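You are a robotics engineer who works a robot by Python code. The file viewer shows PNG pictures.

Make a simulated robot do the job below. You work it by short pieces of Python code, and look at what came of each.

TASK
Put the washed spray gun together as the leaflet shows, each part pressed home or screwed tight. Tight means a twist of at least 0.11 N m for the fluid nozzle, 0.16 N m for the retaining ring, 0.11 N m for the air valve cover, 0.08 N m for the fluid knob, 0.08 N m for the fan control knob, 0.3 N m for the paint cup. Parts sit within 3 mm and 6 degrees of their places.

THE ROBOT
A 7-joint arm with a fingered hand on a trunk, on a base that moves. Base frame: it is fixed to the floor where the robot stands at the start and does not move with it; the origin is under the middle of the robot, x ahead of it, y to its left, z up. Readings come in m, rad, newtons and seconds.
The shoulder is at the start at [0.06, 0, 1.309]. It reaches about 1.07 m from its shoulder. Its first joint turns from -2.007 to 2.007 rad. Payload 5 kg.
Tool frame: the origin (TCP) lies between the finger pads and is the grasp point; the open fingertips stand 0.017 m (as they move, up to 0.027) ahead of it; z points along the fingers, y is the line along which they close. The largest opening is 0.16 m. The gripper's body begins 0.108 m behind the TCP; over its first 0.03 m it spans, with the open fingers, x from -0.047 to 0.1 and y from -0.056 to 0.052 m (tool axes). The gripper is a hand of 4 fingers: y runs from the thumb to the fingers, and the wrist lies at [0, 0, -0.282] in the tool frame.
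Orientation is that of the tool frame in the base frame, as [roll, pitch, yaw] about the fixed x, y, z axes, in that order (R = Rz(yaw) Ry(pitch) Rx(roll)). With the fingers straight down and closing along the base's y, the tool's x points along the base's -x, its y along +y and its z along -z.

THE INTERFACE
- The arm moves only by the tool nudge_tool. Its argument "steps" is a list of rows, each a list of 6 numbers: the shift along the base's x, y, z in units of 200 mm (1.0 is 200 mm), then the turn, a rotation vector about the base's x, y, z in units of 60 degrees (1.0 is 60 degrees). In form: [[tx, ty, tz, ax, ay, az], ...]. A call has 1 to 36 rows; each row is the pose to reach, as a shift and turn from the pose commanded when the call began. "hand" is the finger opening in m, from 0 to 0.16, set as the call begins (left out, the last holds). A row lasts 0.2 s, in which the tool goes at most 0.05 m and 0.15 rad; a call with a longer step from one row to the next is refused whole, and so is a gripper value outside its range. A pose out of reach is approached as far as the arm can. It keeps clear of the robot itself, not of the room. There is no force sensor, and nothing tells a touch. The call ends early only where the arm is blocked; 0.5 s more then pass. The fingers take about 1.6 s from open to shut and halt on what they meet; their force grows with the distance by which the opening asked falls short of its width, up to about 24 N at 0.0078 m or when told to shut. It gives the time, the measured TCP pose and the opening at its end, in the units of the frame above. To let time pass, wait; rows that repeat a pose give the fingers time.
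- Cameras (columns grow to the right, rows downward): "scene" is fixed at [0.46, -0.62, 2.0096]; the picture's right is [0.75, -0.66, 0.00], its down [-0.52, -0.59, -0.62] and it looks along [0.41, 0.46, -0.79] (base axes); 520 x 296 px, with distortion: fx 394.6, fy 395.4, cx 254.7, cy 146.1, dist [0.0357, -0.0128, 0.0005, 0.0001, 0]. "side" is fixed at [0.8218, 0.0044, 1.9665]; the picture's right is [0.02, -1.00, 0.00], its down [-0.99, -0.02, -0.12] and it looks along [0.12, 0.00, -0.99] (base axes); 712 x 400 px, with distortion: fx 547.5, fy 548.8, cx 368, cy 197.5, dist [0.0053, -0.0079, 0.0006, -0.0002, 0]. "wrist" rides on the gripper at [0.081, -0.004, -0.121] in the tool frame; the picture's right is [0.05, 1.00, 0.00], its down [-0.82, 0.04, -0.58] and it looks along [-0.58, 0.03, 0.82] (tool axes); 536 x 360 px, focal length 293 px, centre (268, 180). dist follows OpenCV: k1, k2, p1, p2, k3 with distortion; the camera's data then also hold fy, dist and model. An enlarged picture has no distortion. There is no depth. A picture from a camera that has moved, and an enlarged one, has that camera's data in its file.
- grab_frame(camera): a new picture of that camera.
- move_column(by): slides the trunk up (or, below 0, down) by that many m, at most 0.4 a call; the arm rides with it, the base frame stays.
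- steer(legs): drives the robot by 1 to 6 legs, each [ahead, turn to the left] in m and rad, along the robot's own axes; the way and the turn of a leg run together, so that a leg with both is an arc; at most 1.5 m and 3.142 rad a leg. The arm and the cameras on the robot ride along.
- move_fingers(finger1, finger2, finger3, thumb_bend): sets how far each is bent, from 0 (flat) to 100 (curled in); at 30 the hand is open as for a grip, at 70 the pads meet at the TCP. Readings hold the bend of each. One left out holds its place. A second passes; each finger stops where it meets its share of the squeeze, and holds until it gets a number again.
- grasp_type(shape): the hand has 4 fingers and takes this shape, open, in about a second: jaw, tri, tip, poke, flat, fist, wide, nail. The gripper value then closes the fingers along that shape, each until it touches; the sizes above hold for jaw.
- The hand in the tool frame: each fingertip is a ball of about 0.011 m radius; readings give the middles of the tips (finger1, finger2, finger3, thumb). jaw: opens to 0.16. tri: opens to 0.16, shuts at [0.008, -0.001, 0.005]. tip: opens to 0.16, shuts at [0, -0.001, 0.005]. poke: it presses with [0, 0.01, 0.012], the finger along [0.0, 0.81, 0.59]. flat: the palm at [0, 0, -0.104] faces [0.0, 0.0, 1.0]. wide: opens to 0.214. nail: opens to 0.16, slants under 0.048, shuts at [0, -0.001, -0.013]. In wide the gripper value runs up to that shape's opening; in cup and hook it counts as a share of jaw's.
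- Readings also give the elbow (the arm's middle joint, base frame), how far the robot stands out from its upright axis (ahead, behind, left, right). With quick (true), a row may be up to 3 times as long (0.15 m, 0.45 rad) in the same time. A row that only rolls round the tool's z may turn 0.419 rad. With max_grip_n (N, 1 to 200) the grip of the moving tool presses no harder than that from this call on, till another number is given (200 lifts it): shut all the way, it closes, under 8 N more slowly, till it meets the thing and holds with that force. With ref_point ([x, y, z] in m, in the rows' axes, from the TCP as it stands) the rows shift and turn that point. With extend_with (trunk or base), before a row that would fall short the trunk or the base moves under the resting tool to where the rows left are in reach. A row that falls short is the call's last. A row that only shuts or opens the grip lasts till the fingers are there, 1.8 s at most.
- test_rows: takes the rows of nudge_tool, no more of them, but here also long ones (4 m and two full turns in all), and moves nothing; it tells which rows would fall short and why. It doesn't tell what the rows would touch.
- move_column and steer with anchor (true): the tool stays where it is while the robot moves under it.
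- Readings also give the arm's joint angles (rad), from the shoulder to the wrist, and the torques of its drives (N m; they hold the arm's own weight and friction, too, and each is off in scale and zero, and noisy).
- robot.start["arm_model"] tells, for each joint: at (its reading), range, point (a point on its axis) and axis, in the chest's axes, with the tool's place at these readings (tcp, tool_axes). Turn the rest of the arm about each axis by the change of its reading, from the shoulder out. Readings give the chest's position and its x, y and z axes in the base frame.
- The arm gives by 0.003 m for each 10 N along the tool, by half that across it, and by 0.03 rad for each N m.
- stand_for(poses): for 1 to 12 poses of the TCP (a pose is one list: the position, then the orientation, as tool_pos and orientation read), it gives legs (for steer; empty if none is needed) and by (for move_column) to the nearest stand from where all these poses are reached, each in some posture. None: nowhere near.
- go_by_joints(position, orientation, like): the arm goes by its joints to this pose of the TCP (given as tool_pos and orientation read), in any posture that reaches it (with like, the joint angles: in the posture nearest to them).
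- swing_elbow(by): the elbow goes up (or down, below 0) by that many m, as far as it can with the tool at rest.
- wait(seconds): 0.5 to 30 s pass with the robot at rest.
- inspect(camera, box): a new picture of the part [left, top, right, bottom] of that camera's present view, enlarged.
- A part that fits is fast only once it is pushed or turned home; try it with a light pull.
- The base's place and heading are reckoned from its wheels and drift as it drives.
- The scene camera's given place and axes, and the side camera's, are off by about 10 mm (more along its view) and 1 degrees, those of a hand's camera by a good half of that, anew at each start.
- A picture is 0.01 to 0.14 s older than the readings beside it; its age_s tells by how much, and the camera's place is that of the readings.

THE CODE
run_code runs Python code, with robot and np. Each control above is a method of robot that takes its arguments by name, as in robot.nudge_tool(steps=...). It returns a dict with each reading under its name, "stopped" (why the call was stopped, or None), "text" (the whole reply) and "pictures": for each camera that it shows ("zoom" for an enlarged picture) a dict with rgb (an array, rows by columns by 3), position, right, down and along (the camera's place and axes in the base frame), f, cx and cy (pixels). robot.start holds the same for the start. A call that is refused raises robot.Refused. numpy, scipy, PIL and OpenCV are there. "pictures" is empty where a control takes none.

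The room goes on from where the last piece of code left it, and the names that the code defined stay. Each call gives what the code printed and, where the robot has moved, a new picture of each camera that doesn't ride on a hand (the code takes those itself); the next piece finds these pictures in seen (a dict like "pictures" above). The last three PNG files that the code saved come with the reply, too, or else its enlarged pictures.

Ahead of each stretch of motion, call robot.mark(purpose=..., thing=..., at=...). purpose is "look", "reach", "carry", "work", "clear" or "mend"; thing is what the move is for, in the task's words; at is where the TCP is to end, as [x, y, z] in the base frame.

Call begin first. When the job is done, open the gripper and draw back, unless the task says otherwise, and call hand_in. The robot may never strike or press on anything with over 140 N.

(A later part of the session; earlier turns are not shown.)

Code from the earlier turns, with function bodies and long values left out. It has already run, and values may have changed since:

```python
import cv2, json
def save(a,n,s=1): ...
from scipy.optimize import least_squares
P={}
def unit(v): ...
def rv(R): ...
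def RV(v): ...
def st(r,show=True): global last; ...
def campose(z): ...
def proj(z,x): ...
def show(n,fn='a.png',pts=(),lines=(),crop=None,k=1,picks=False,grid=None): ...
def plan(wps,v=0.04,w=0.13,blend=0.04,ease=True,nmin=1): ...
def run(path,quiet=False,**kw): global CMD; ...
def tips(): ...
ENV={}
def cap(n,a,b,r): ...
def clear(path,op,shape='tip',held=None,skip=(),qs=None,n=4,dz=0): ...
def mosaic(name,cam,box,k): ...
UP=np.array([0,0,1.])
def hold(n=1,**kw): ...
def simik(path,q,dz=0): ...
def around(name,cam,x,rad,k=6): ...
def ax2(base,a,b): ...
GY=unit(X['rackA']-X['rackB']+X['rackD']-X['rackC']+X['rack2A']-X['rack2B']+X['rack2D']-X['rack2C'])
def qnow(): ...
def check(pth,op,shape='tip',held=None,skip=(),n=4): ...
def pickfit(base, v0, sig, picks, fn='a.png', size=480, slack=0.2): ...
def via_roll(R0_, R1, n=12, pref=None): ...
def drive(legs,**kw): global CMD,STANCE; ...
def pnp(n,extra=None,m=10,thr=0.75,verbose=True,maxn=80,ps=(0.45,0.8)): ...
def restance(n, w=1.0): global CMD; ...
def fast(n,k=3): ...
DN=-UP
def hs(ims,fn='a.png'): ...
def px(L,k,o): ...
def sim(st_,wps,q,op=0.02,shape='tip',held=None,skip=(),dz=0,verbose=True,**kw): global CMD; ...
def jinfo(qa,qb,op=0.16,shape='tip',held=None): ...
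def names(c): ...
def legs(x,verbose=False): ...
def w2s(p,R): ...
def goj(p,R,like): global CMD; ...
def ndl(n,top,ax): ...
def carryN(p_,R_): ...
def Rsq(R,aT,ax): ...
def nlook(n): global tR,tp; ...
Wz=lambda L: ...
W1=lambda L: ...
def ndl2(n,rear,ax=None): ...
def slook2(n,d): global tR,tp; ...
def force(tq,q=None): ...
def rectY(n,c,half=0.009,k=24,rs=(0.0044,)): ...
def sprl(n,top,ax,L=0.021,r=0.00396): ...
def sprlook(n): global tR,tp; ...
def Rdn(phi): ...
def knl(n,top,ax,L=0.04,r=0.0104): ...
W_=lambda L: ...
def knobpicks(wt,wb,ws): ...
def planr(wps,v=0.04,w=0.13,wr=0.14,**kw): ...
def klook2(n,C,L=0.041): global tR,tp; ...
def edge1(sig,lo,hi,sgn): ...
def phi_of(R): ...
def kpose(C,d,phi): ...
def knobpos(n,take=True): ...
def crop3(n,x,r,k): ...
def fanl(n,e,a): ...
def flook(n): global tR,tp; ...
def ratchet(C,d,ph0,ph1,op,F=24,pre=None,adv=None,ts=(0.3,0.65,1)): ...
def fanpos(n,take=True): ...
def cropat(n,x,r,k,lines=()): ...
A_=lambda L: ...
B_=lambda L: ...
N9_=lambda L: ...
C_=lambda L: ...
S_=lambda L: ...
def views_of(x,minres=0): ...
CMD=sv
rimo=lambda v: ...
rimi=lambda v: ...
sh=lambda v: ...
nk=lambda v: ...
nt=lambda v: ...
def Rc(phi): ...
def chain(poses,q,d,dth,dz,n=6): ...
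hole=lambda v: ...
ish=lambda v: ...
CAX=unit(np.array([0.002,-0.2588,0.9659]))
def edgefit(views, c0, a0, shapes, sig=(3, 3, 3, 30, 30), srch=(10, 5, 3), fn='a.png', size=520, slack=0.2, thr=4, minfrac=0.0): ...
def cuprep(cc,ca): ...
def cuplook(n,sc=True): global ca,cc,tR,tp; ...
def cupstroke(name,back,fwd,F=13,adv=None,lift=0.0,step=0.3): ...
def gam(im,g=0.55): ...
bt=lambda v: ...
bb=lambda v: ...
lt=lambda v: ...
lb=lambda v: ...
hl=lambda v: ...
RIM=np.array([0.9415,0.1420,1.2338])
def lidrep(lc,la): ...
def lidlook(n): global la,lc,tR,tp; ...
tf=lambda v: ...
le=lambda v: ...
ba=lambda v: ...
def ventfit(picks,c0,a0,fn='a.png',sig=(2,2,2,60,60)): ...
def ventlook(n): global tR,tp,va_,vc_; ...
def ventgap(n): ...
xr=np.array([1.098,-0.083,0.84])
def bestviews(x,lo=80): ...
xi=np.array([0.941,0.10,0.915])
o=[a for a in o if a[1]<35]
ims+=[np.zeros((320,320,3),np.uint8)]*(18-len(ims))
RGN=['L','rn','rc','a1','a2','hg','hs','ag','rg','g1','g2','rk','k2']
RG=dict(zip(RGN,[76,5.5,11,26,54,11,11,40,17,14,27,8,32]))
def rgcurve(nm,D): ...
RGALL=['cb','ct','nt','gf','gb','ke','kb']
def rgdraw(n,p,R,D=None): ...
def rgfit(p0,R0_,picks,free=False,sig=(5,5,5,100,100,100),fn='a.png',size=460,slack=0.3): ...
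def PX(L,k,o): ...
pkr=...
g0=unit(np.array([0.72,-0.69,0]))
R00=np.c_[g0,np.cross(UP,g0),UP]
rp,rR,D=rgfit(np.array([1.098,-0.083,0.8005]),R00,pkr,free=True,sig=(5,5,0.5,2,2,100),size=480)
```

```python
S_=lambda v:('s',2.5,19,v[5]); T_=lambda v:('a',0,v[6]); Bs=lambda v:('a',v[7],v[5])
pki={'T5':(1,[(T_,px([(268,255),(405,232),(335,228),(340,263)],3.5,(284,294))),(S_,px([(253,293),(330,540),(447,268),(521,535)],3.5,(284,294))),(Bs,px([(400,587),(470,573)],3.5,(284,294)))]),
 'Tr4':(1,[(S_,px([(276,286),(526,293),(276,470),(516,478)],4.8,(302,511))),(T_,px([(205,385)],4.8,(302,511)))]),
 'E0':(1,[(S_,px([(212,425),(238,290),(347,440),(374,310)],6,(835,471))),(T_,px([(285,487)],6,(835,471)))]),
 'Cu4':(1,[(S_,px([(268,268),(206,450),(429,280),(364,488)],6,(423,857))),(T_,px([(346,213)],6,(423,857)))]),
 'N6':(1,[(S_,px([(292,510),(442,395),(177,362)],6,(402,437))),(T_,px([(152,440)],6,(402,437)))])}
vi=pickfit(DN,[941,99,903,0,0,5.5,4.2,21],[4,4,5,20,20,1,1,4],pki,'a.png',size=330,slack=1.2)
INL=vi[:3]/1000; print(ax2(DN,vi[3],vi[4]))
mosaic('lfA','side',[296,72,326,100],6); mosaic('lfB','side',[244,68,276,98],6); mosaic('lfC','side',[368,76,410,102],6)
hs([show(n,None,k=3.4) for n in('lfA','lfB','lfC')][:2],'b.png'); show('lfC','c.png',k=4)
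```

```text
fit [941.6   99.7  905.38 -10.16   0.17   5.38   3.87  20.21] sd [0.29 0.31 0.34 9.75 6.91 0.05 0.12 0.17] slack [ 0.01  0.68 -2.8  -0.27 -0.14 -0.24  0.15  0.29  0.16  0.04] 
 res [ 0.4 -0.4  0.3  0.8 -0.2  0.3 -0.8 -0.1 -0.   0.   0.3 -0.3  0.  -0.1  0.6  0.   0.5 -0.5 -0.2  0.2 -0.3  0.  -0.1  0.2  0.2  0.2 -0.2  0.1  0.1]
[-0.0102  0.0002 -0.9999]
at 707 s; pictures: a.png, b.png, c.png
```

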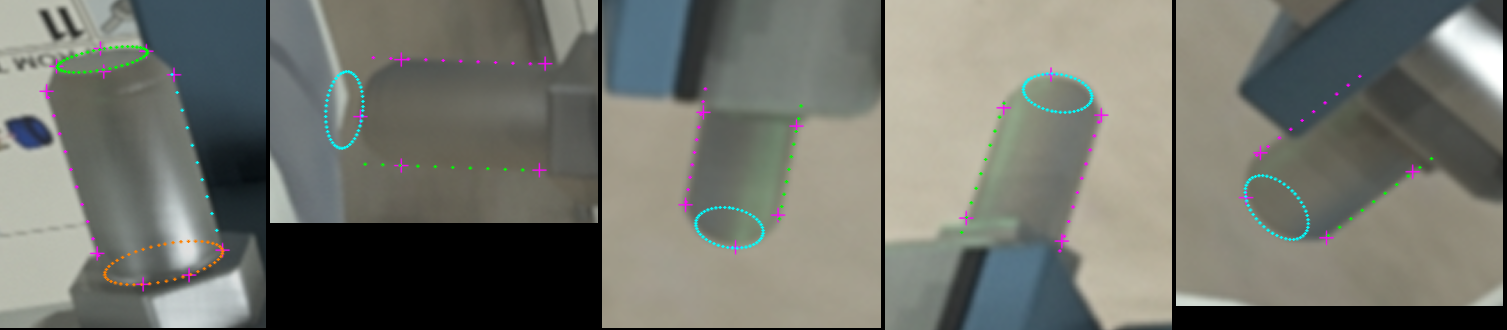

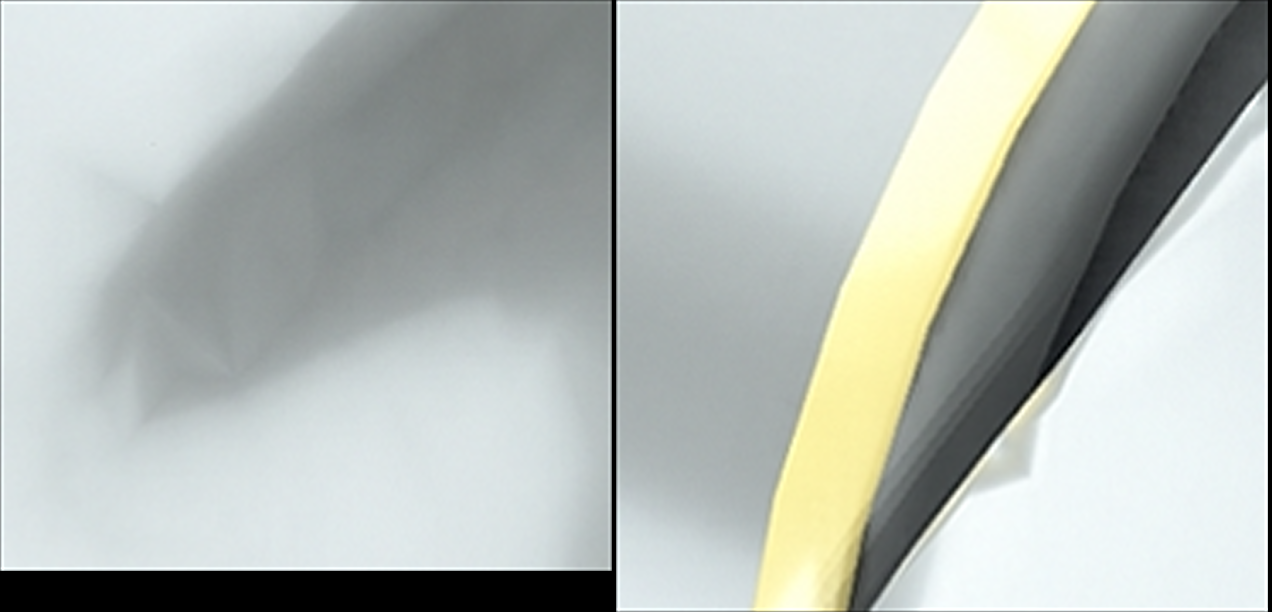

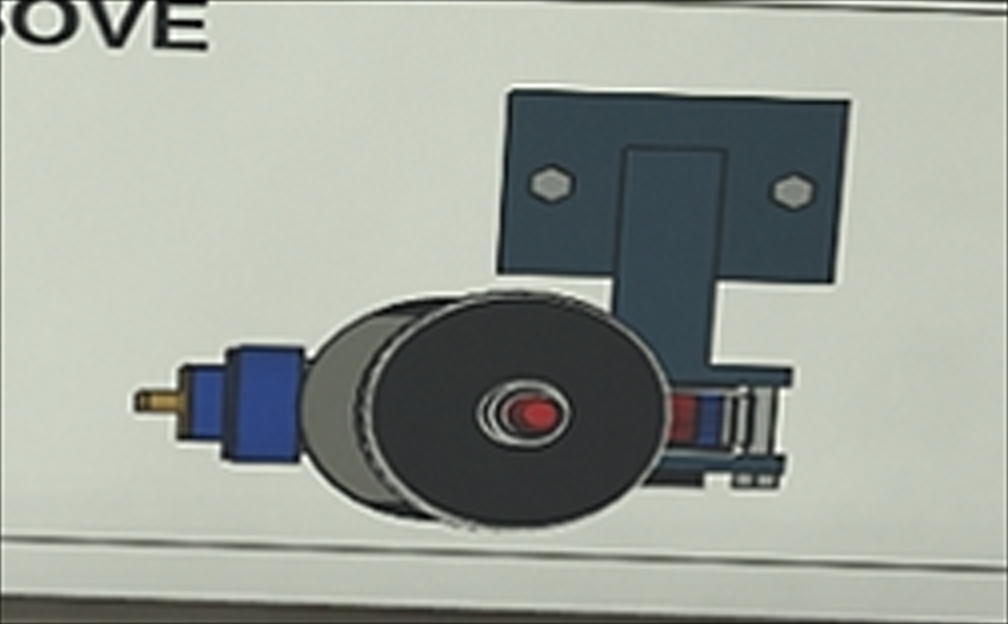

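```python
INL=np.array([0.9416,0.0997,0.9054]); cap('inlet',INL+UP*0.005,INL+UP*0.028,0.0055)
gT=unit(np.array([0,1,0.027])); PCT=np.array([0,-0.001,0.005]); PCR=np.array([-1.55,0,39.93])/1000
def Rgb(az,beta):
    g=np.array([np.cos(np.radians(az)),np.sin(np.radians(az)),0]); s0=np.cross(UP,g); b=np.radians(beta); z=s0*np.cos(b)-UP*np.sin(b)
    return np.c_[np.cross(g,z),g,z]@RV([-0.027,0,0])
def TP(c,az,beta): R=Rgb(az,beta); return (np.array(c)-R@PCT,R)
AZ0=np.degrees(np.arctan2(rR[1,0],rR[0,0])); C0=rp+rR@PCR; print(AZ0,C0,Rgb(AZ0,40)@gT)
AZ1=180+np.degrees(np.arctan2(-GY[0],GY[1]))-360; print(AZ1)
B0=42; CPV=np.array([0.84,-0.12,0.8185]); CI=INL-UP*(0.0399+0.004)+np.array([0.00155,0,0])
ENV['cup_in']=('c',RIM-CAX*0.07,RIM-CAX*0.005,0.053)
HR=[[0,0,0.005,0.02]]
p0=CMD[0].copy(); pa,Ra=TP(C0,AZ0,B0); f_,roll=via_roll(CMD[1],Ra,pref=-2.4); print(np.degrees(roll))
print('reach'); pth,qs=sim(CMD,[(p0+CAX*0.04,f_(0,0.05)),([0.98,-0.06,1.22],f_(0.35,0.5)),(pa-Ra[:,2]*0.1+UP*0.04,f_(1)),(pa-Ra[:,2]*0.04,Ra),(pa,Ra)],qnow(),op=0.085,shape='tip',skip=('cup_in','reg'))
print('turn'); w=[TP(C0+UP*0.03,AZ0,B0+5)]+[TP(C0*(1-t)+CPV*t+UP*(0.075 if t<1 else 0.03),AZ0+(AZ1-AZ0)*t,B0+90*t) for t in(0.25,0.5,0.75,1)]+[TP(CPV,AZ1,B0+90)]
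pth,qs=sim(pth[-1],w,qs[-1],op=0.058,shape='tip',held=HR,skip=('reg',))
print('pivot'); pth,qs=sim(pth[-1],[TP(CPV,AZ1,b) for b in(110,85,60)],qs[-1],op=0.058,shape='tip',held=HR,skip=('reg',))
print('in'); pth,qs=sim(pth[-1],[TP(CPV+UP*0.04,AZ1,75),TP([0.88,-0.06,0.88],AZ1,115),TP(CI-GY*0.06,AZ1,150),TP(CI,AZ1,150)],qs[-1],op=0.058,shape='tip',held=HR,skip=('reg',))
print('up'); pth,qs=sim(pth[-1],[TP(CI+UP*0.025,AZ1,150)],qs[-1],op=0.08,shape='tip',held=HR,skip=('reg','inlet'))
print(ENV['table'])
```

```text
-44.666525468260225 [ 1.0959 -0.0818  0.8403] [ 0.7112 -0.703   0.    ]
-179.614008948198
-144.57336923085
reach
25 ik 0.0001 m [1.01 0.38 2.28 0.52 1.81 1.42 0.43] qend [ 0.86  1.26  0.29  1.64  1.05  0.7  -1.34] [('table', 'f3', 24, 18), ('leaflet', 'f1', 24, 33), ('rack', 'backbox', 24, 37)]
turn
24 ik 0.0001 m [0.46 1.1  1.78 0.45 0.   1.72 1.49] qend [ 1.49  1.48  0.76  1.68  2.85 -1.13 -0.24] [('table', 'held', 23, -1), ('leaflet', 'spare', 0, 34), ('rack2', 'thumb', 23, 34)]
pivot
12 ik 0.0001 m [0.48 1.27 1.81 0.3  0.07 1.81 2.23] qend [-0.55  1.28 -0.62  2.25  2.53  0.2   0.77] [('cup_in', 'arm', 10, -37), ('table', 'held', 8, -2), ('fan_in', 'arm', 11, 25)]
in
15 ik 0.0001 m [0.58 0.92 1.54 0.26 0.   1.63 2.27] qend [ 1.34  1.79  1.02  1.71  2.8  -1.12  0.04] [('cup_in', 'arm', 0, -32), ('rack', 'cam', 12, 0), ('table', 'held', 0, 8)]
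up
1 ik 0.0 m [0.61 0.96 1.53 0.81 0.04 1.74 2.93] qend [ 1.35  1.74  1.04  1.75  2.82 -1.12  0.07] [('post', 'thumb', 0, 7), ('handle', 'held', 0, 21), ('clampbolt', 'f3', 0, 24)]
('b', array([ 0.772, -2.   ,  0.76 ]), array([1.45, 2.  , 0.8 ]))
at 707 s; pictures: none, as the robot has not moved
```

```python
pth0,qs0=sim(CMD,[(p0+CAX*0.04,f_(0,0.05)),([0.98,-0.06,1.22],f_(0.35,0.5)),(pa-Ra[:,2]*0.1+UP*0.04,f_(1)),(pa-Ra[:,2]*0.04,Ra),(pa,Ra)],qnow(),op=0.085,shape='tip',skip=('cup_in','reg'))
print(qs0[::3].round(2))
pth,qs=sim(pth0[-1],w,qs0[-1],op=0.058,shape='tip',held=HR,skip=('reg',)); print(qs[::2].round(2))
```

```text
25 ik 0.0001 m [1.01 0.38 2.28 0.52 1.81 1.42 0.43] qend [ 0.86  1.26  0.29  1.64  1.05  0.7  -1.34] [('table', 'f3', 24, 18), ('leaflet', 'f1', 24, 33), ('rack', 'backbox', 24, 37)]
[[-0.09  0.08 -0.13  1.98 -0.11  1.4   2.57]
 [-0.    0.07 -0.18  1.99 -0.07  1.35  2.07]
 [ 0.12  0.13 -0.23  2.    0.04  1.27  1.49]
 [ 0.28  0.24 -0.24  1.95  0.16  1.28  0.88]
 [ 0.42  0.35 -0.17  2.02  0.44  1.04  0.33]
 [ 0.63  0.53 -0.02  2.04  0.77  0.87 -0.34]
 [ 0.85  0.8   0.16  1.95  0.93  0.82 -0.98]
 [ 0.93  1.1   0.25  1.76  0.96  0.79 -1.31]
 [ 0.86  1.26  0.29  1.64  1.05  0.7  -1.34]]
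24 ik 0.0001 m [0.46 1.1  1.78 0.45 0.   1.72 1.49] qend [ 1.49  1.48  0.76  1.68  2.85 -1.13 -0.24] [('table', 'held', 23, -1), ('leaflet', 'spare', 0, 34), ('rack2', 'thumb', 23, 34)]
[[ 0.82  1.18  0.27  1.69  1.06  0.66 -1.27]
 [ 0.82  1.03  0.31  1.9   1.4   0.39 -1.25]
 [ 0.74  0.91  0.28  2.05  2.01  0.26 -1.51]
 [ 0.55  0.81  0.14  2.11  2.32  0.17 -1.42]
 [ 0.52  0.79  0.15  2.09  2.49 -0.05 -1.24]
 [ 0.51  0.8   0.17  2.05  2.67 -0.28 -1.08]
 [ 0.58  0.83  0.22  1.98  2.85 -0.49 -0.98]
 [ 0.78  0.9   0.39  1.91  2.86 -0.71 -0.75]
 [ 0.97  1.    0.55  1.85  2.86 -0.91 -0.52]
 [ 1.19  1.15  0.67  1.81  2.86 -1.01 -0.4 ]
 [ 1.38  1.31  0.76  1.76  2.86 -1.1  -0.29]
 [ 1.5   1.45  0.77  1.7   2.86 -1.14 -0.24]]
at 707 s; pictures: none, as the robot has not moved
```

```python
def simall(d,dz,CPV,AZP=AZ1,bE=150,B0=42,verb=False,hh=0.06):
    global last
    sv=last; pa,Ra=TP(C0,AZ0,B0); f_,roll=via_roll(CMD[1],Ra,pref=-2.4)
    ph=pa-Ra[:,2]*0.1+UP*0.04
    pth,qs=sim(CMD,[(p0+CAX*0.04,f_(0,0.05)),([0.98,-0.06,1.22],f_(0.35,0.5)),(ph+[-d,0,-dz],f_(1))],qnow(),op=0.034,shape='nail',skip=('cup_in',),verbose=verb)
    last=dict(sv); last['chest position']=list(np.array(sv['chest position'])+[d,0,dz]); out=[]
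    try:
        q=qs[-1]; stt=(ph,Ra); bp=bE-90
        segs=[[(pa-Ra[:,2]*0.04,Ra),(pa,Ra)],
          [TP(C0+UP*0.03,AZ0,B0+5)]+[TP(C0*(1-t)+CPV*t+UP*(hh if t<1 else 0.03),AZ0+(AZP-AZ0)*t,B0+90*min(1,t*1.25)) for t in(0.25,0.5,0.75,1)]+[TP(CPV,AZP,B0+90)],
          [TP(CPV,AZP,b) for b in(110,85,bp)],
          [TP(CPV+UP*0.04,AZP,bp+15),TP([0.9,-0.04,0.885],AZ1,bp+55),TP(CI-GY*0.05,AZ1,bE),TP(CI,AZ1,bE),TP(CI+UP*0.025,AZ1,bE)]]
        for w in segs:
            pth,qs=sim(stt,w,q,op=0.058,shape='tip',held=HR,skip=('reg','inlet','table'),verbose=False); q=qs[-1]; stt=pth[-1]
            e=simik(pth,qs[0])[1].max(); c=clear(pth,0.058,'tip',HR,('reg','inlet','table'),qs,2)
            print('   ',len(pth),'e',e.round(3),'q5',qs[:,4].min().round(2),qs[:,4].max().round(2),'q6',qs[:,5].min().round(2),qs[:,5].max().round(2),'q7',qs[:,6].min().round(2),qs[:,6].max().round(2),'q4',qs[:,3].min().round(2),qs[:,3].max().round(2),[(a[0],a[1],a[3]) for a in c])
    finally: last=sv
for d,dz,c in[(0,-0.22,[0.84,-0.16,0.8185]),(-0.15,0,[0.84,-0.14,0.8185]),(-0.15,-0.12,[0.84,-0.14,0.8185]),(0,-0.22,[0.965,-0.22,0.853])]:
    print(d,dz,c); simall(d,dz,np.array(c))
```

```text
0 -0.22 [0.84, -0.16, 0.8185]
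    5 e 0.0 q5 0.74 0.96 q6 0.96 1.16 q7 -1.12 -1.04 q4 1.88 1.91 [('leaflet', 'spare', 25), ('rack', 'backbox', 37)]
    25 e 0.0 q5 -0.06 0.9 q6 0.6 1.89 q7 -1.01 0.99 q4 1.61 2.08 [('rack2', 'thumb', 6), ('leaflet', 'spare', 33)]
    12 e 0.0 q5 0.32 1.11 q6 0.56 1.76 q7 1.01 1.64 q4 1.85 2.45 [('rack2', 'thumb', 7), ('cup_in', 'arm', 7)]
    16 e 0.0 q5 0.43 1.04 q6 0.62 1.99 q7 1.11 1.61 q4 1.92 2.44 [('rack', 'cam', 7), ('cup_in', 'arm', 9)]
-0.15 0 [0.84, -0.14, 0.8185]
    5 e 0.0 q5 0.73 0.77 q6 0.79 0.85 q7 -0.9 -0.86 q4 1.12 1.36 [('leaflet', 'spare', 25), ('rack', 'backbox', 37)]
    25 e 0.0 q5 0.25 0.93 q6 0.43 1.98 q7 -0.79 1.21 q4 0.87 1.55 [('rack2', 'thumb', 20), ('leaflet', 'spare', 33)]
    12 e 0.0 q5 0.71 1.3 q6 0.73 1.73 q7 1.22 1.99 q4 1.27 1.84 [('rack2', 'thumb', 21), ('cup_in', 'arm', 40)]
    16 e 0.0 q5 0.7 1.28 q6 0.76 1.93 q7 1.36 1.9 q4 1.13 1.88 [('rack', 'cam', 7), ('post', 'thumb', 17)]
-0.15 -0.12 [0.84, -0.14, 0.8185]
    5 e 0.0 q5 0.71 0.78 q6 0.84 0.96 q7 -0.82 -0.8 q4 1.32 1.46 [('leaflet', 'spare', 25), ('rack', 'backbox', 37)]
    25 e 0.0 q5 0.08 0.79 q6 0.6 2.09 q7 -0.72 1.16 q4 1.03 1.62 [('rack2', 'thumb', 20), ('leaflet', 'spare', 33)]
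    12 e 0.0 q5 0.56 1.11 q6 0.89 1.84 q7 1.18 1.89 q4 1.45 1.98 [('rack2', 'thumb', 21), ('cup_in', 'arm', 45)]
    16 e 0.0 q5 0.6 1.09 q6 0.92 2.05 q7 1.31 1.83 q4 1.34 1.99 [('rack', 'cam', 7), ('post', 'thumb', 17)]
0 -0.22 [0.965, -0.22, 0.853]
    5 e 0.0 q5 0.74 0.96 q6 0.96 1.16 q7 -1.12 -1.04 q4 1.88 1.91 [('leaflet', 'spare', 25), ('rack', 'backbox', 37)]
    25 e 0.0 q5 -0.22 0.9 q6 0.66 2.27 q7 -1.01 1.06 q4 1.12 1.98 [('rack', 'held', -1), ('traytall', 'cam', 12)]
    12 e 0.0 q5 0.23 0.92 q6 0.96 2.12 q7 1.08 1.67 q4 1.35 2.04 [('cup_in', 'arm', -66), ('hook', 'arm', -26)]
    16 e 0.0 q5 0.42 0.87 q6 1.01 2.06 q7 1.05 1.63 q4 1.92 2.08 [('cup_in', 'arm', -66), ('hook', 'arm', -10)]
at 707 s; pictures: none, as the robot has not moved
```

```python
p0=CMD[0].copy()
run(plan([(p0+CAX*0.04,CMD[1])],v=0.02))
robot.mark(purpose='reach',thing='air regulator',at=list(TP(C0,AZ0,42)[0]))
drive([[-0.15,0]])
st(robot.grasp_type(shape='tip'),False)
fast('Rg1'); tp,tR=pnp('Rg1',m=16,ps=(3,8)); restance('Rg1'); show('Rg1','a.png',k=0.7)
pa,Ra=TP(C0,AZ0,B0); f_,roll=via_roll(CMD[1],Ra,pref=-2.4); print(np.degrees(roll))
pth=plan([([0.86,-0.02,1.22],f_(0.35,0.4)),(pa-Ra[:,2]*0.11+UP*0.05,f_(1,0.95)),(pa-Ra[:,2]*0.045,Ra)],v=0.04,w=0.14,blend=0.04)
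check(pth,0.09,'tip'); print(clear(pth[:6],0.16,'tip'))
```

```text
t 707.9 stop None pos [0.9405, 0.1239, 1.2892] dev mm [ 0.4 -1.5 -0.4] mrad [ 2.3 -2.7  2.9] open 0.0341 q [-0.089, 0.063, -0.134, 1.95, -0.134, 1.456, 2.613] cz 1.3079
 None [0.3149, 0.0863, -0.03]
t 709.7 stop None pos [0.7926, 0.1279, 1.2889] dev mm [ 0.4 -1.5 -0.4] mrad [ 2.5 -0.8  4.7] open 0.0341 q [-0.089, 0.065, -0.134, 1.95, -0.134, 1.457, 2.613] cz 1.3089
Rg1 matches 34 vis-meas [-0.97  0.02  0.5  -1.15  2.05  1.29] vis-cmd [-1.09 -1.64  0.12] [0.3 0.  5.8]
ST [-0.628   5.0928  9.1036]
-144.56856595862106
22 every row is in reach ik 0.0001 minmargin [1.15 0.39 2.2  0.6  2.12 1.43 0.46] qend [ 0.75  1.37  0.36  1.22  0.65  0.77 -0.83]
   [('reg', 'f2', 21, 15), ('cup_in', 'thumb', 2, 29), ('rack', 'thumb', 21, 47), ('table', 'f3', 21, 48)]
[('cup_in', 'thumb', 2, 3), ('hook', 'thumb', 5, 135), ('fan_in', 'thumb', 5, 155), ('fanb', 'thumb', 5, 158)]
at 711 s; pictures: scene, side, z.png, a.png
```

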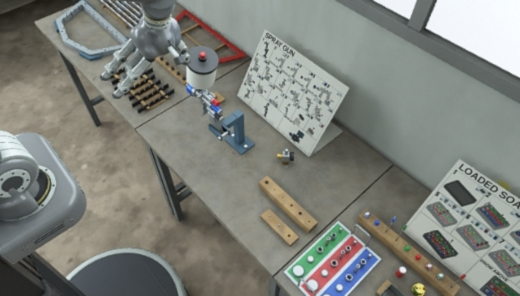

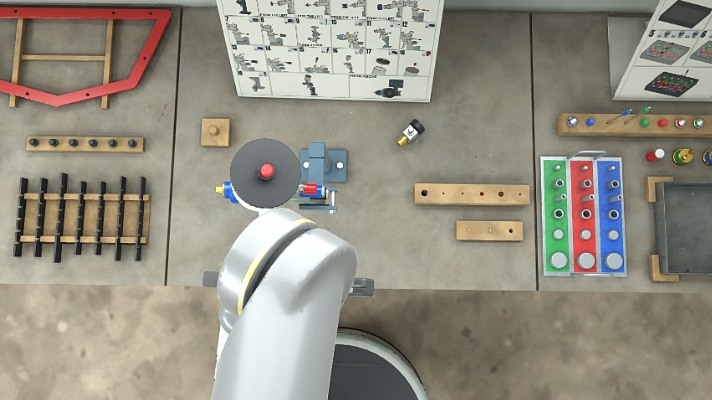

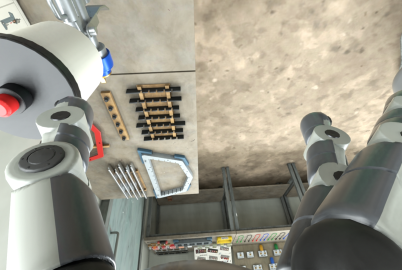

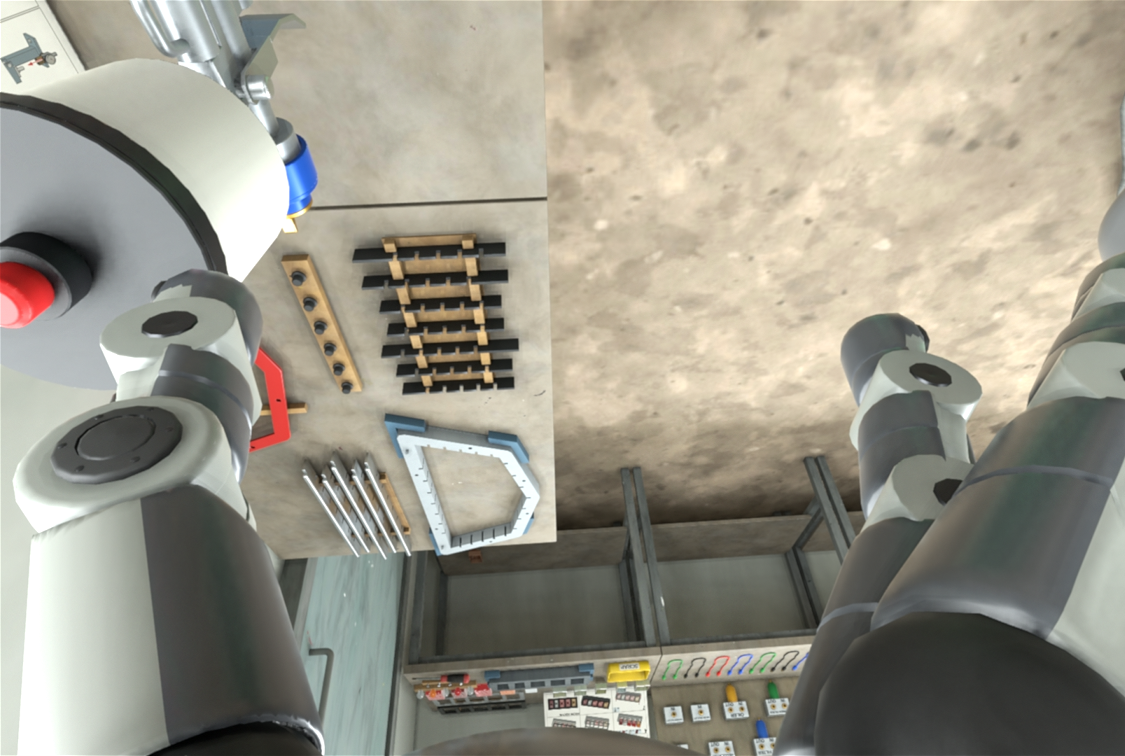

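```python
pth=plan([([0.80,0.0,1.28],f_(0.12,0.15)),([0.90,-0.11,1.14],f_(0.55,0.6)),(pa-Ra[:,2]*0.11+UP*0.04,f_(1,0.97)),(pa-Ra[:,2]*0.05,Ra)],v=0.04,w=0.14,blend=0.04)
ok=check(pth,0.09,'tip'); print(clear(pth[:9],0.16,'tip'))
if ok:
    run(pth,hand=0.09); tips()
    fast('Rg2'); tp,tR=pnp('Rg2',m=14,ps=(2,4)); around('Rg2z','wrist',C0,[0.05,0.055],6); show('Rg2z','a.png',k=1.0,grid=50,lines=rgdraw('Rg2z',rp,rR))
```

```text
23 every row is in reach ik 0.0 minmargin [1.14 0.38 2.21 0.62 2.18 1.41 0.48] qend [ 0.75  1.35  0.35  1.23  0.66  0.77 -0.84]
   [('reg', 'f2', 22, 17), ('cup_in', 'thumb', 0, 45), ('rack', 'thumb', 22, 48), ('table', 'f3', 22, 51)]
[('cup_in', 'thumb', 0, 16), ('hook', 'thumb', 8, 137), ('fan_in', 'thumb', 8, 150), ('fanb', 'thumb', 8, 163)]
t 715.7 stop None pos [1.0662, -0.1174, 0.8765] dev mm [ 0.7 -0.7 -0.6] mrad [-0.3  0.7  5.2] open 0.0913 q [0.752, 1.356, 0.351, 1.218, 0.648, 0.782, -0.833] cz 1.3089
tips [[0.0299, 0.1248, -0.0156], [-0.0004, 0.0551, 0.0068], [-0.0304, 0.1254, -0.0145], [0.0, -0.0577, 0.0036]] bend [0.0, 48.0, 1.0, 47.0] open 0.0913
Rg2 matches 25 vis-meas [ 0.72  0.13  0.3   0.3   1.6  -1.85] vis-cmd [ 0.86 -1.2   0.09] [-0.8  3.   3.4]
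at 716 s; pictures: scene, side, z.png, a.png
```

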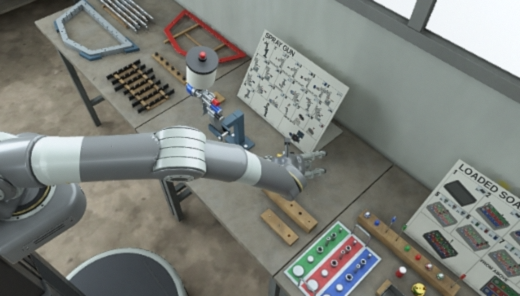

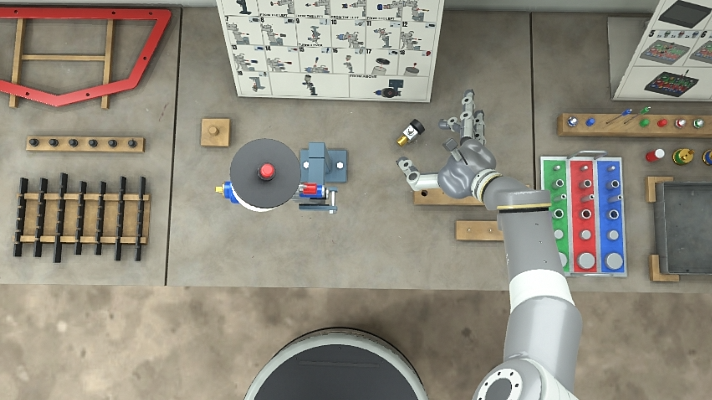

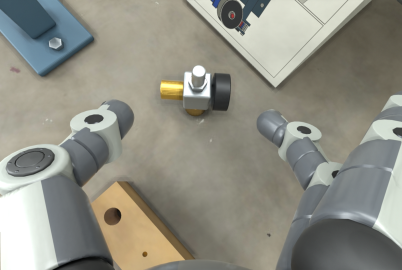

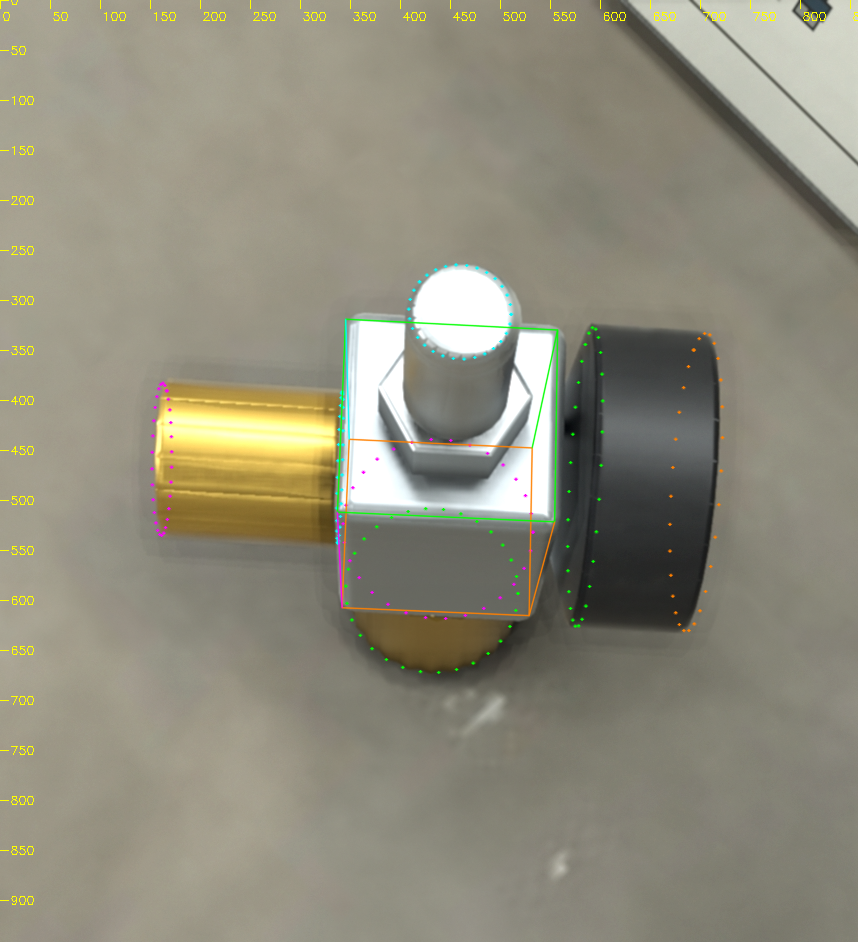

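```python
pkr['Rg2z']=(1,[((-1,1,1),[(348,316)]),((1,1,1),[(563,329)]),((1,-1,1),[(556,524)]),((-1,-1,1),[(337,512)]),((-1,-1,-1),[(343,610)]),((1,-1,-1),[(528,620)]),('nt',[(411,310),(514,312),(462,265),(462,357)]),('cb',[(433,672),(375,648),(492,650)]),('gf',[(719,450),(708,334),(684,631),(712,545)]),('gb',[(593,324),(575,626)]),('ke',[(162,381),(160,534),(155,460)]),('kb',[(341,391),(334,544)])])
rp,rR,D=rgfit(rp,rR,pkr,free=True,sig=(5,5,0.5,2,2,100),size=380); RG.update(D)
PCR=np.array([(RG['g2']-RG['k2'])/2,0,RG['ag']])/1000; AZ0=np.degrees(np.arctan2(rR[1,0],rR[0,0])); C0=rp+rR@PCR; print(AZ0,C0)
pa,Ra=TP(C0,AZ0,B0); tgt=CMD[0]+(pa-tp); Rt=Ra@tR.T@CMD[1]
Rt=RV(rv(Rt@CMD[1].T)*0.6)@CMD[1]
run(plan([(tgt,Rt)],v=0.014),hand=0.078); tips()
fast('Rg3'); tp,tR=pnp('Rg3',m=14,ps=(2,4)); around('Rg3z','wrist',C0,[0.055,0.055],5); show('Rg3z','b.png',k=0.9,grid=50,lines=rgdraw('Rg3z',rp,rR))
print('pinch centre in tool',tR.T@(C0-tp)*1000,'g in tool',tR.T@rR[:,0])
```

```text
p [1097.2   -82.86  800.17] g [ 0.71  -0.704 -0.   ] a [ 0.    -0.001  1.   ] sd [0.17 0.11 0.34 1.19 1.41 1.79] slack [ 0.01 -0.04 -0.01 -0.    0.02  0.02  0.13  0.08  0.03 -0.03] rms 0.86 max 3.1
{'L': 78.0, 'rn': 5.06, 'rc': 11.66, 'a1': 22.77, 'a2': 54.6, 'hg': 11.95, 'hs': 11.56, 'ag': 40.16, 'rg': 16.95, 'g1': 15.88, 'g2': 28.39, 'rk': 8.57, 'k2': 31.93}
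-44.739824467671404 [ 1.0959 -0.0816  0.8403]
t 717.4 stop None pos [1.0912, -0.0914, 0.8432] dev mm [-0.8 -1.3 -0.4] mrad [-1.5  6.1  6.2] open 0.0774 q [0.686, 1.45, 0.354, 1.112, 0.661, 0.756, -0.803] cz 1.3089
tips [[0.0299, 0.1216, -0.013], [-0.0002, 0.0491, 0.0059], [-0.0304, 0.1254, -0.0145], [-0.0001, -0.0521, 0.0041]] bend [2.0, 51.0, 2.0, 51.0] open 0.0774
Rg3 matches 17 vis-meas [ 0.34  0.13  0.27 -0.08 -0.81 -1.45] vis-cmd [-0.7  -1.05  0.04] [-0.8  3.8  4.7]
pinch centre in tool [0.7082 0.2074 5.7297] g in tool [-0.0016  0.9997  0.0241]
at 717 s; pictures: scene, side, a.png, z.png, b.png
```

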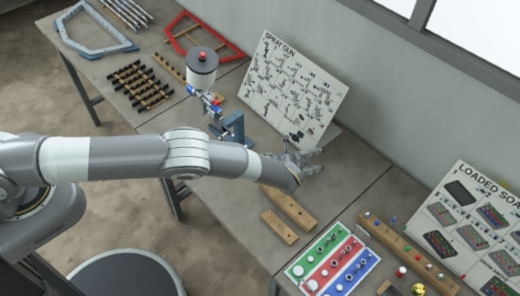

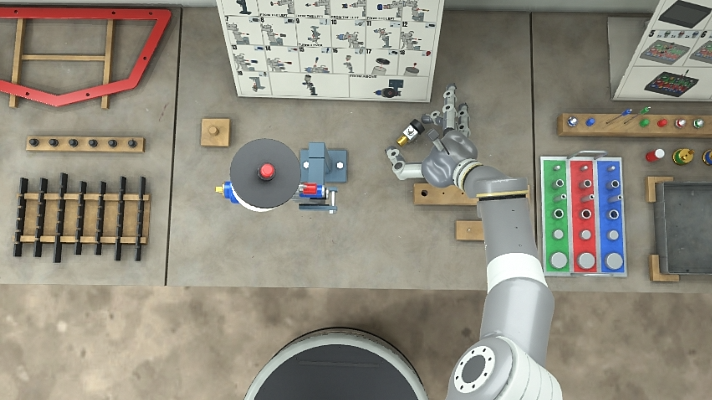

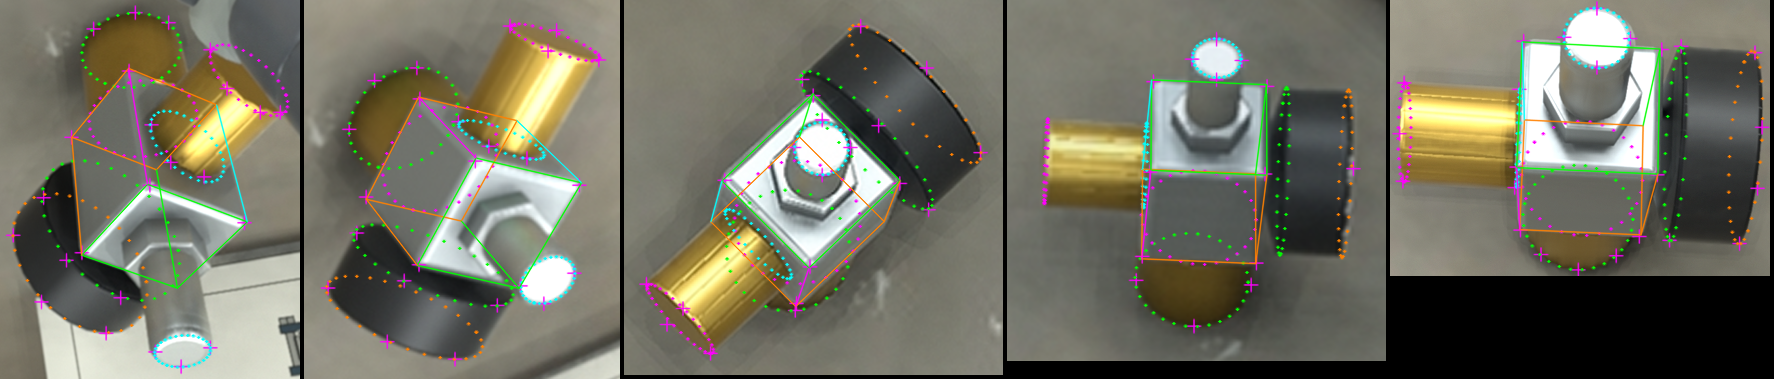

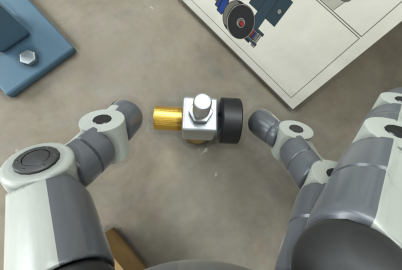

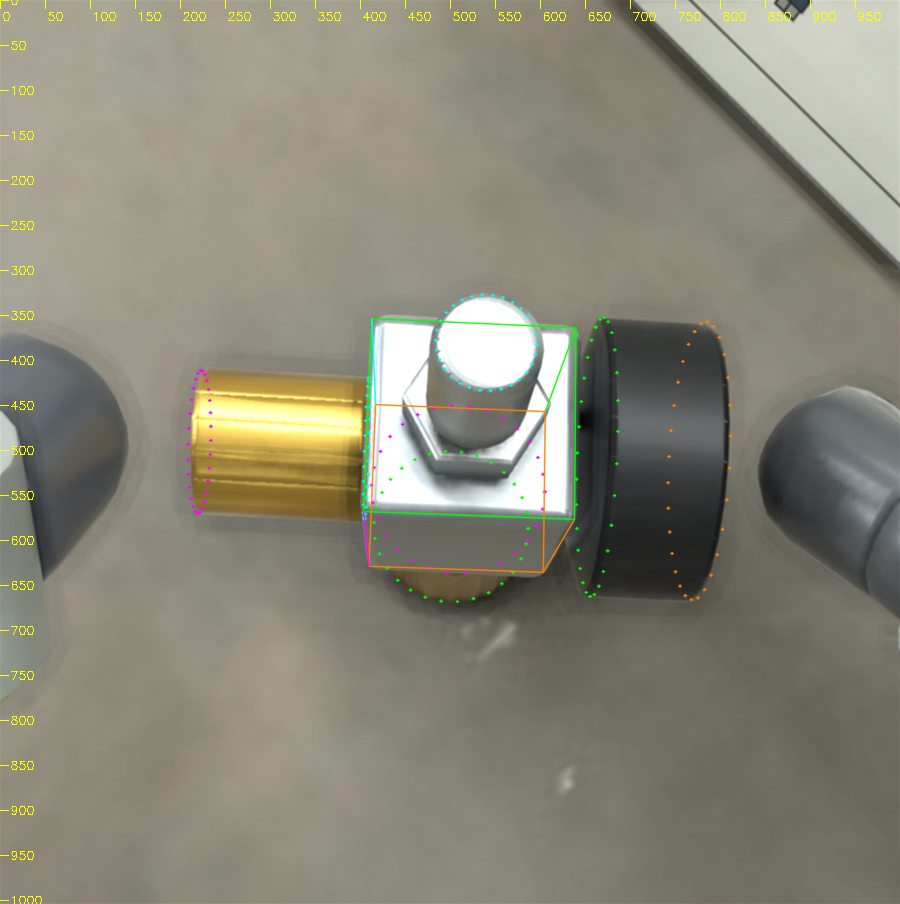

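```python
run([(CMD[0]+tR@np.array([0.5,1.0,0.6])/1000,CMD[1])],hand=0.068,quiet=True)
hold(1,hand=0.049,max_grip_n=18); hold(1,quiet=True); tips()
fast('Rg4'); tp,tR=pnp('Rg4',m=14,ps=(2,4)); around('Rg4z','wrist',C0,[0.055,0.055],5); show('Rg4z','b.png',k=0.9,grid=50,lines=rgdraw('Rg4z',rp,rR))
print('pinch centre in tool',tR.T@(C0-tp)*1000,'g in tool',tR.T@rR[:,0])
```

```text
t 719.4 stop None pos [1.0923, -0.092, 0.8433] dev mm [-0.9 -1.7 -0.3] mrad [-1.5  6.1  4.2] open 0.0547 q [0.682, 1.452, 0.353, 1.105, 0.658, 0.759, -0.798] cz 1.3089
tips [[0.0297, 0.102, 0.0021], [-0.0001, 0.0365, 0.0058], [-0.03, 0.1006, 0.0026], [0.0004, -0.0401, 0.0048]] bend [21.0, 57.0, 22.0, 56.0] open 0.0544
Rg4 matches 15 vis-meas [-0.3   0.99  0.74 -0.68  1.59 -0.35] vis-cmd [-0.5  -1.12  0.28] [-1.9  5.6  4.8]
pinch centre in tool [-0.0201 -0.9773  5.2242] g in tool [-0.0012  0.9997  0.0237]
at 720 s; pictures: scene, side, z.png, b.png
```

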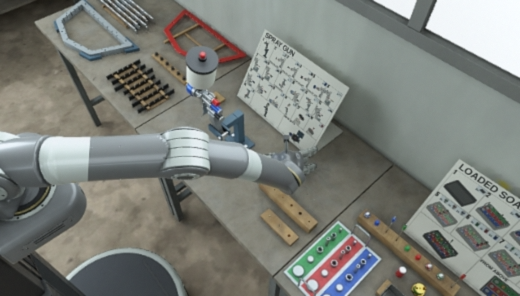

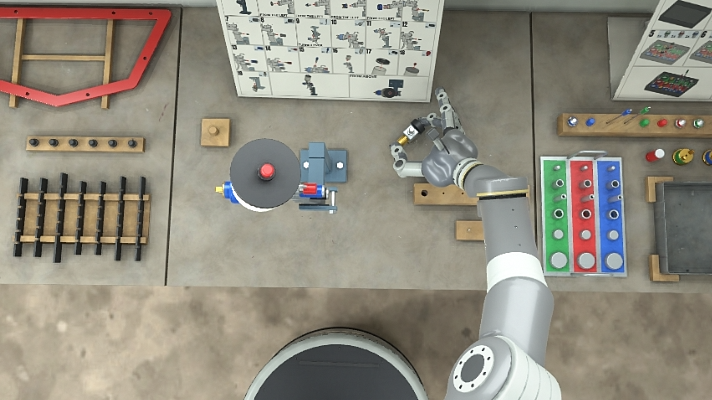

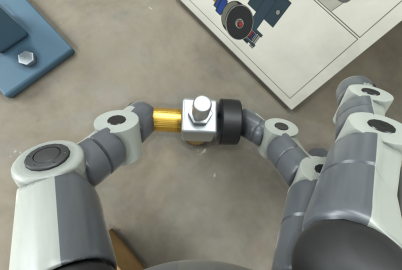

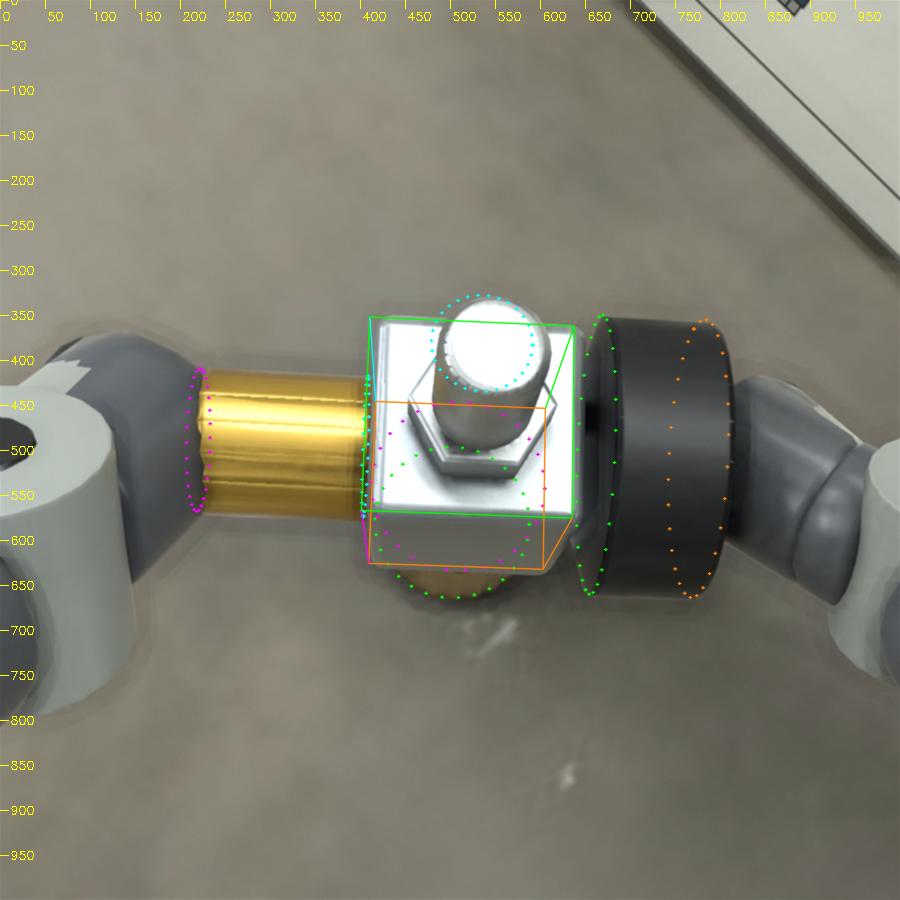

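```python
ENV.pop('reg'); CPV=np.array([0.842,-0.125,0.8185]); PCT=np.array([0,0.0,0.0052])
def HRg(ang):   # held spheres; ang = angle of the tool's z from s towards a, degrees
    t=np.radians(ang); aT_=np.array([np.cos(t),0,np.sin(t)]); gT_=np.array([0,1,0.])
    return [list(PCT+aT_*a+gT_*g)+[r] for a,g,r in[(-0.029,0.002,0.016),(0,0.002,0.017),(0.033,0.002,0.007),(0.018,0.002,0.01),(0,0.022,0.017)]]
w=[TP(C0+UP*0.035,AZ0-3,B0+4)]+[TP(C0*(1-t)+CPV*t+UP*h,AZ0+(AZ1-AZ0)*t,B0+90*min(1,t*1.15)) for t,h in((0.25,0.085),(0.5,0.095),(0.75,0.07),(1,0.02))]
pth=plan(w,v=0.035,w=0.13)
if check(pth,0.056,'tip',held=HRg(-B0)):
    robot.mark(purpose='carry',thing='air regulator',at=list(w[-1][0]))
    RGT=(tR.T@(rp-tp)+[0,0.001,0],tR.T@rR)
    run(pth); tips()
    fast('Rg5'); tp,tR=pnp('Rg5',m=14,ps=(2,4)); rp2,rR2=tp+tR@RGT[0],tR@RGT[1]
    around('Rg5z','wrist',rp2+rR2@PCR,[0.055,0.055],5); show('Rg5z','b.png',k=0.9,grid=50,lines=rgdraw('Rg5z',rp2,rR2))
    around('Rg5c','scene',rp2+rR2@PCR,[0.08,0.07],6); show('Rg5c','c.png',k=2.6,grid=20,lines=rgdraw('Rg5c',rp2,rR2))
```

```text
24 every row is in reach ik 0.0001 minmargin [1.28 1.27 1.88 0.96 1.96 1.11 1.76] qend [ 0.3   1.44 -0.6   1.27  0.63  1.75  1.24]
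   [('table', 'held', 0, 12), ('leaflet', 'spare', 0, 34), ('rack', 'thumb', 19, 40), ('rack2', 'held', 22, 42)]
t 725.4 stop None pos [0.8403, -0.1333, 0.8418] dev mm [-0.4 -0.7 -0.6] mrad [ 2.  -1.8  4.6] open 0.0544 q [0.319, 1.429, -0.578, 1.269, 0.609, 1.733, 1.246] cz 1.3089
tips [[0.0305, 0.1014, 0.002], [-0.0001, 0.0365, 0.0058], [-0.0299, 0.0944, 0.004], [0.0004, -0.0401, 0.0048]] bend [21.0, 57.0, 27.0, 56.0] open 0.0544
Rg5 matches 9 vis-meas [-0.59 -1.17 -0.06  0.39  1.07  0.48] vis-cmd [-0.99 -1.52 -0.6 ] [ 1.8 -1.1  5.7]
at 725 s; pictures: scene, side, z.png, b.png, c.png
```

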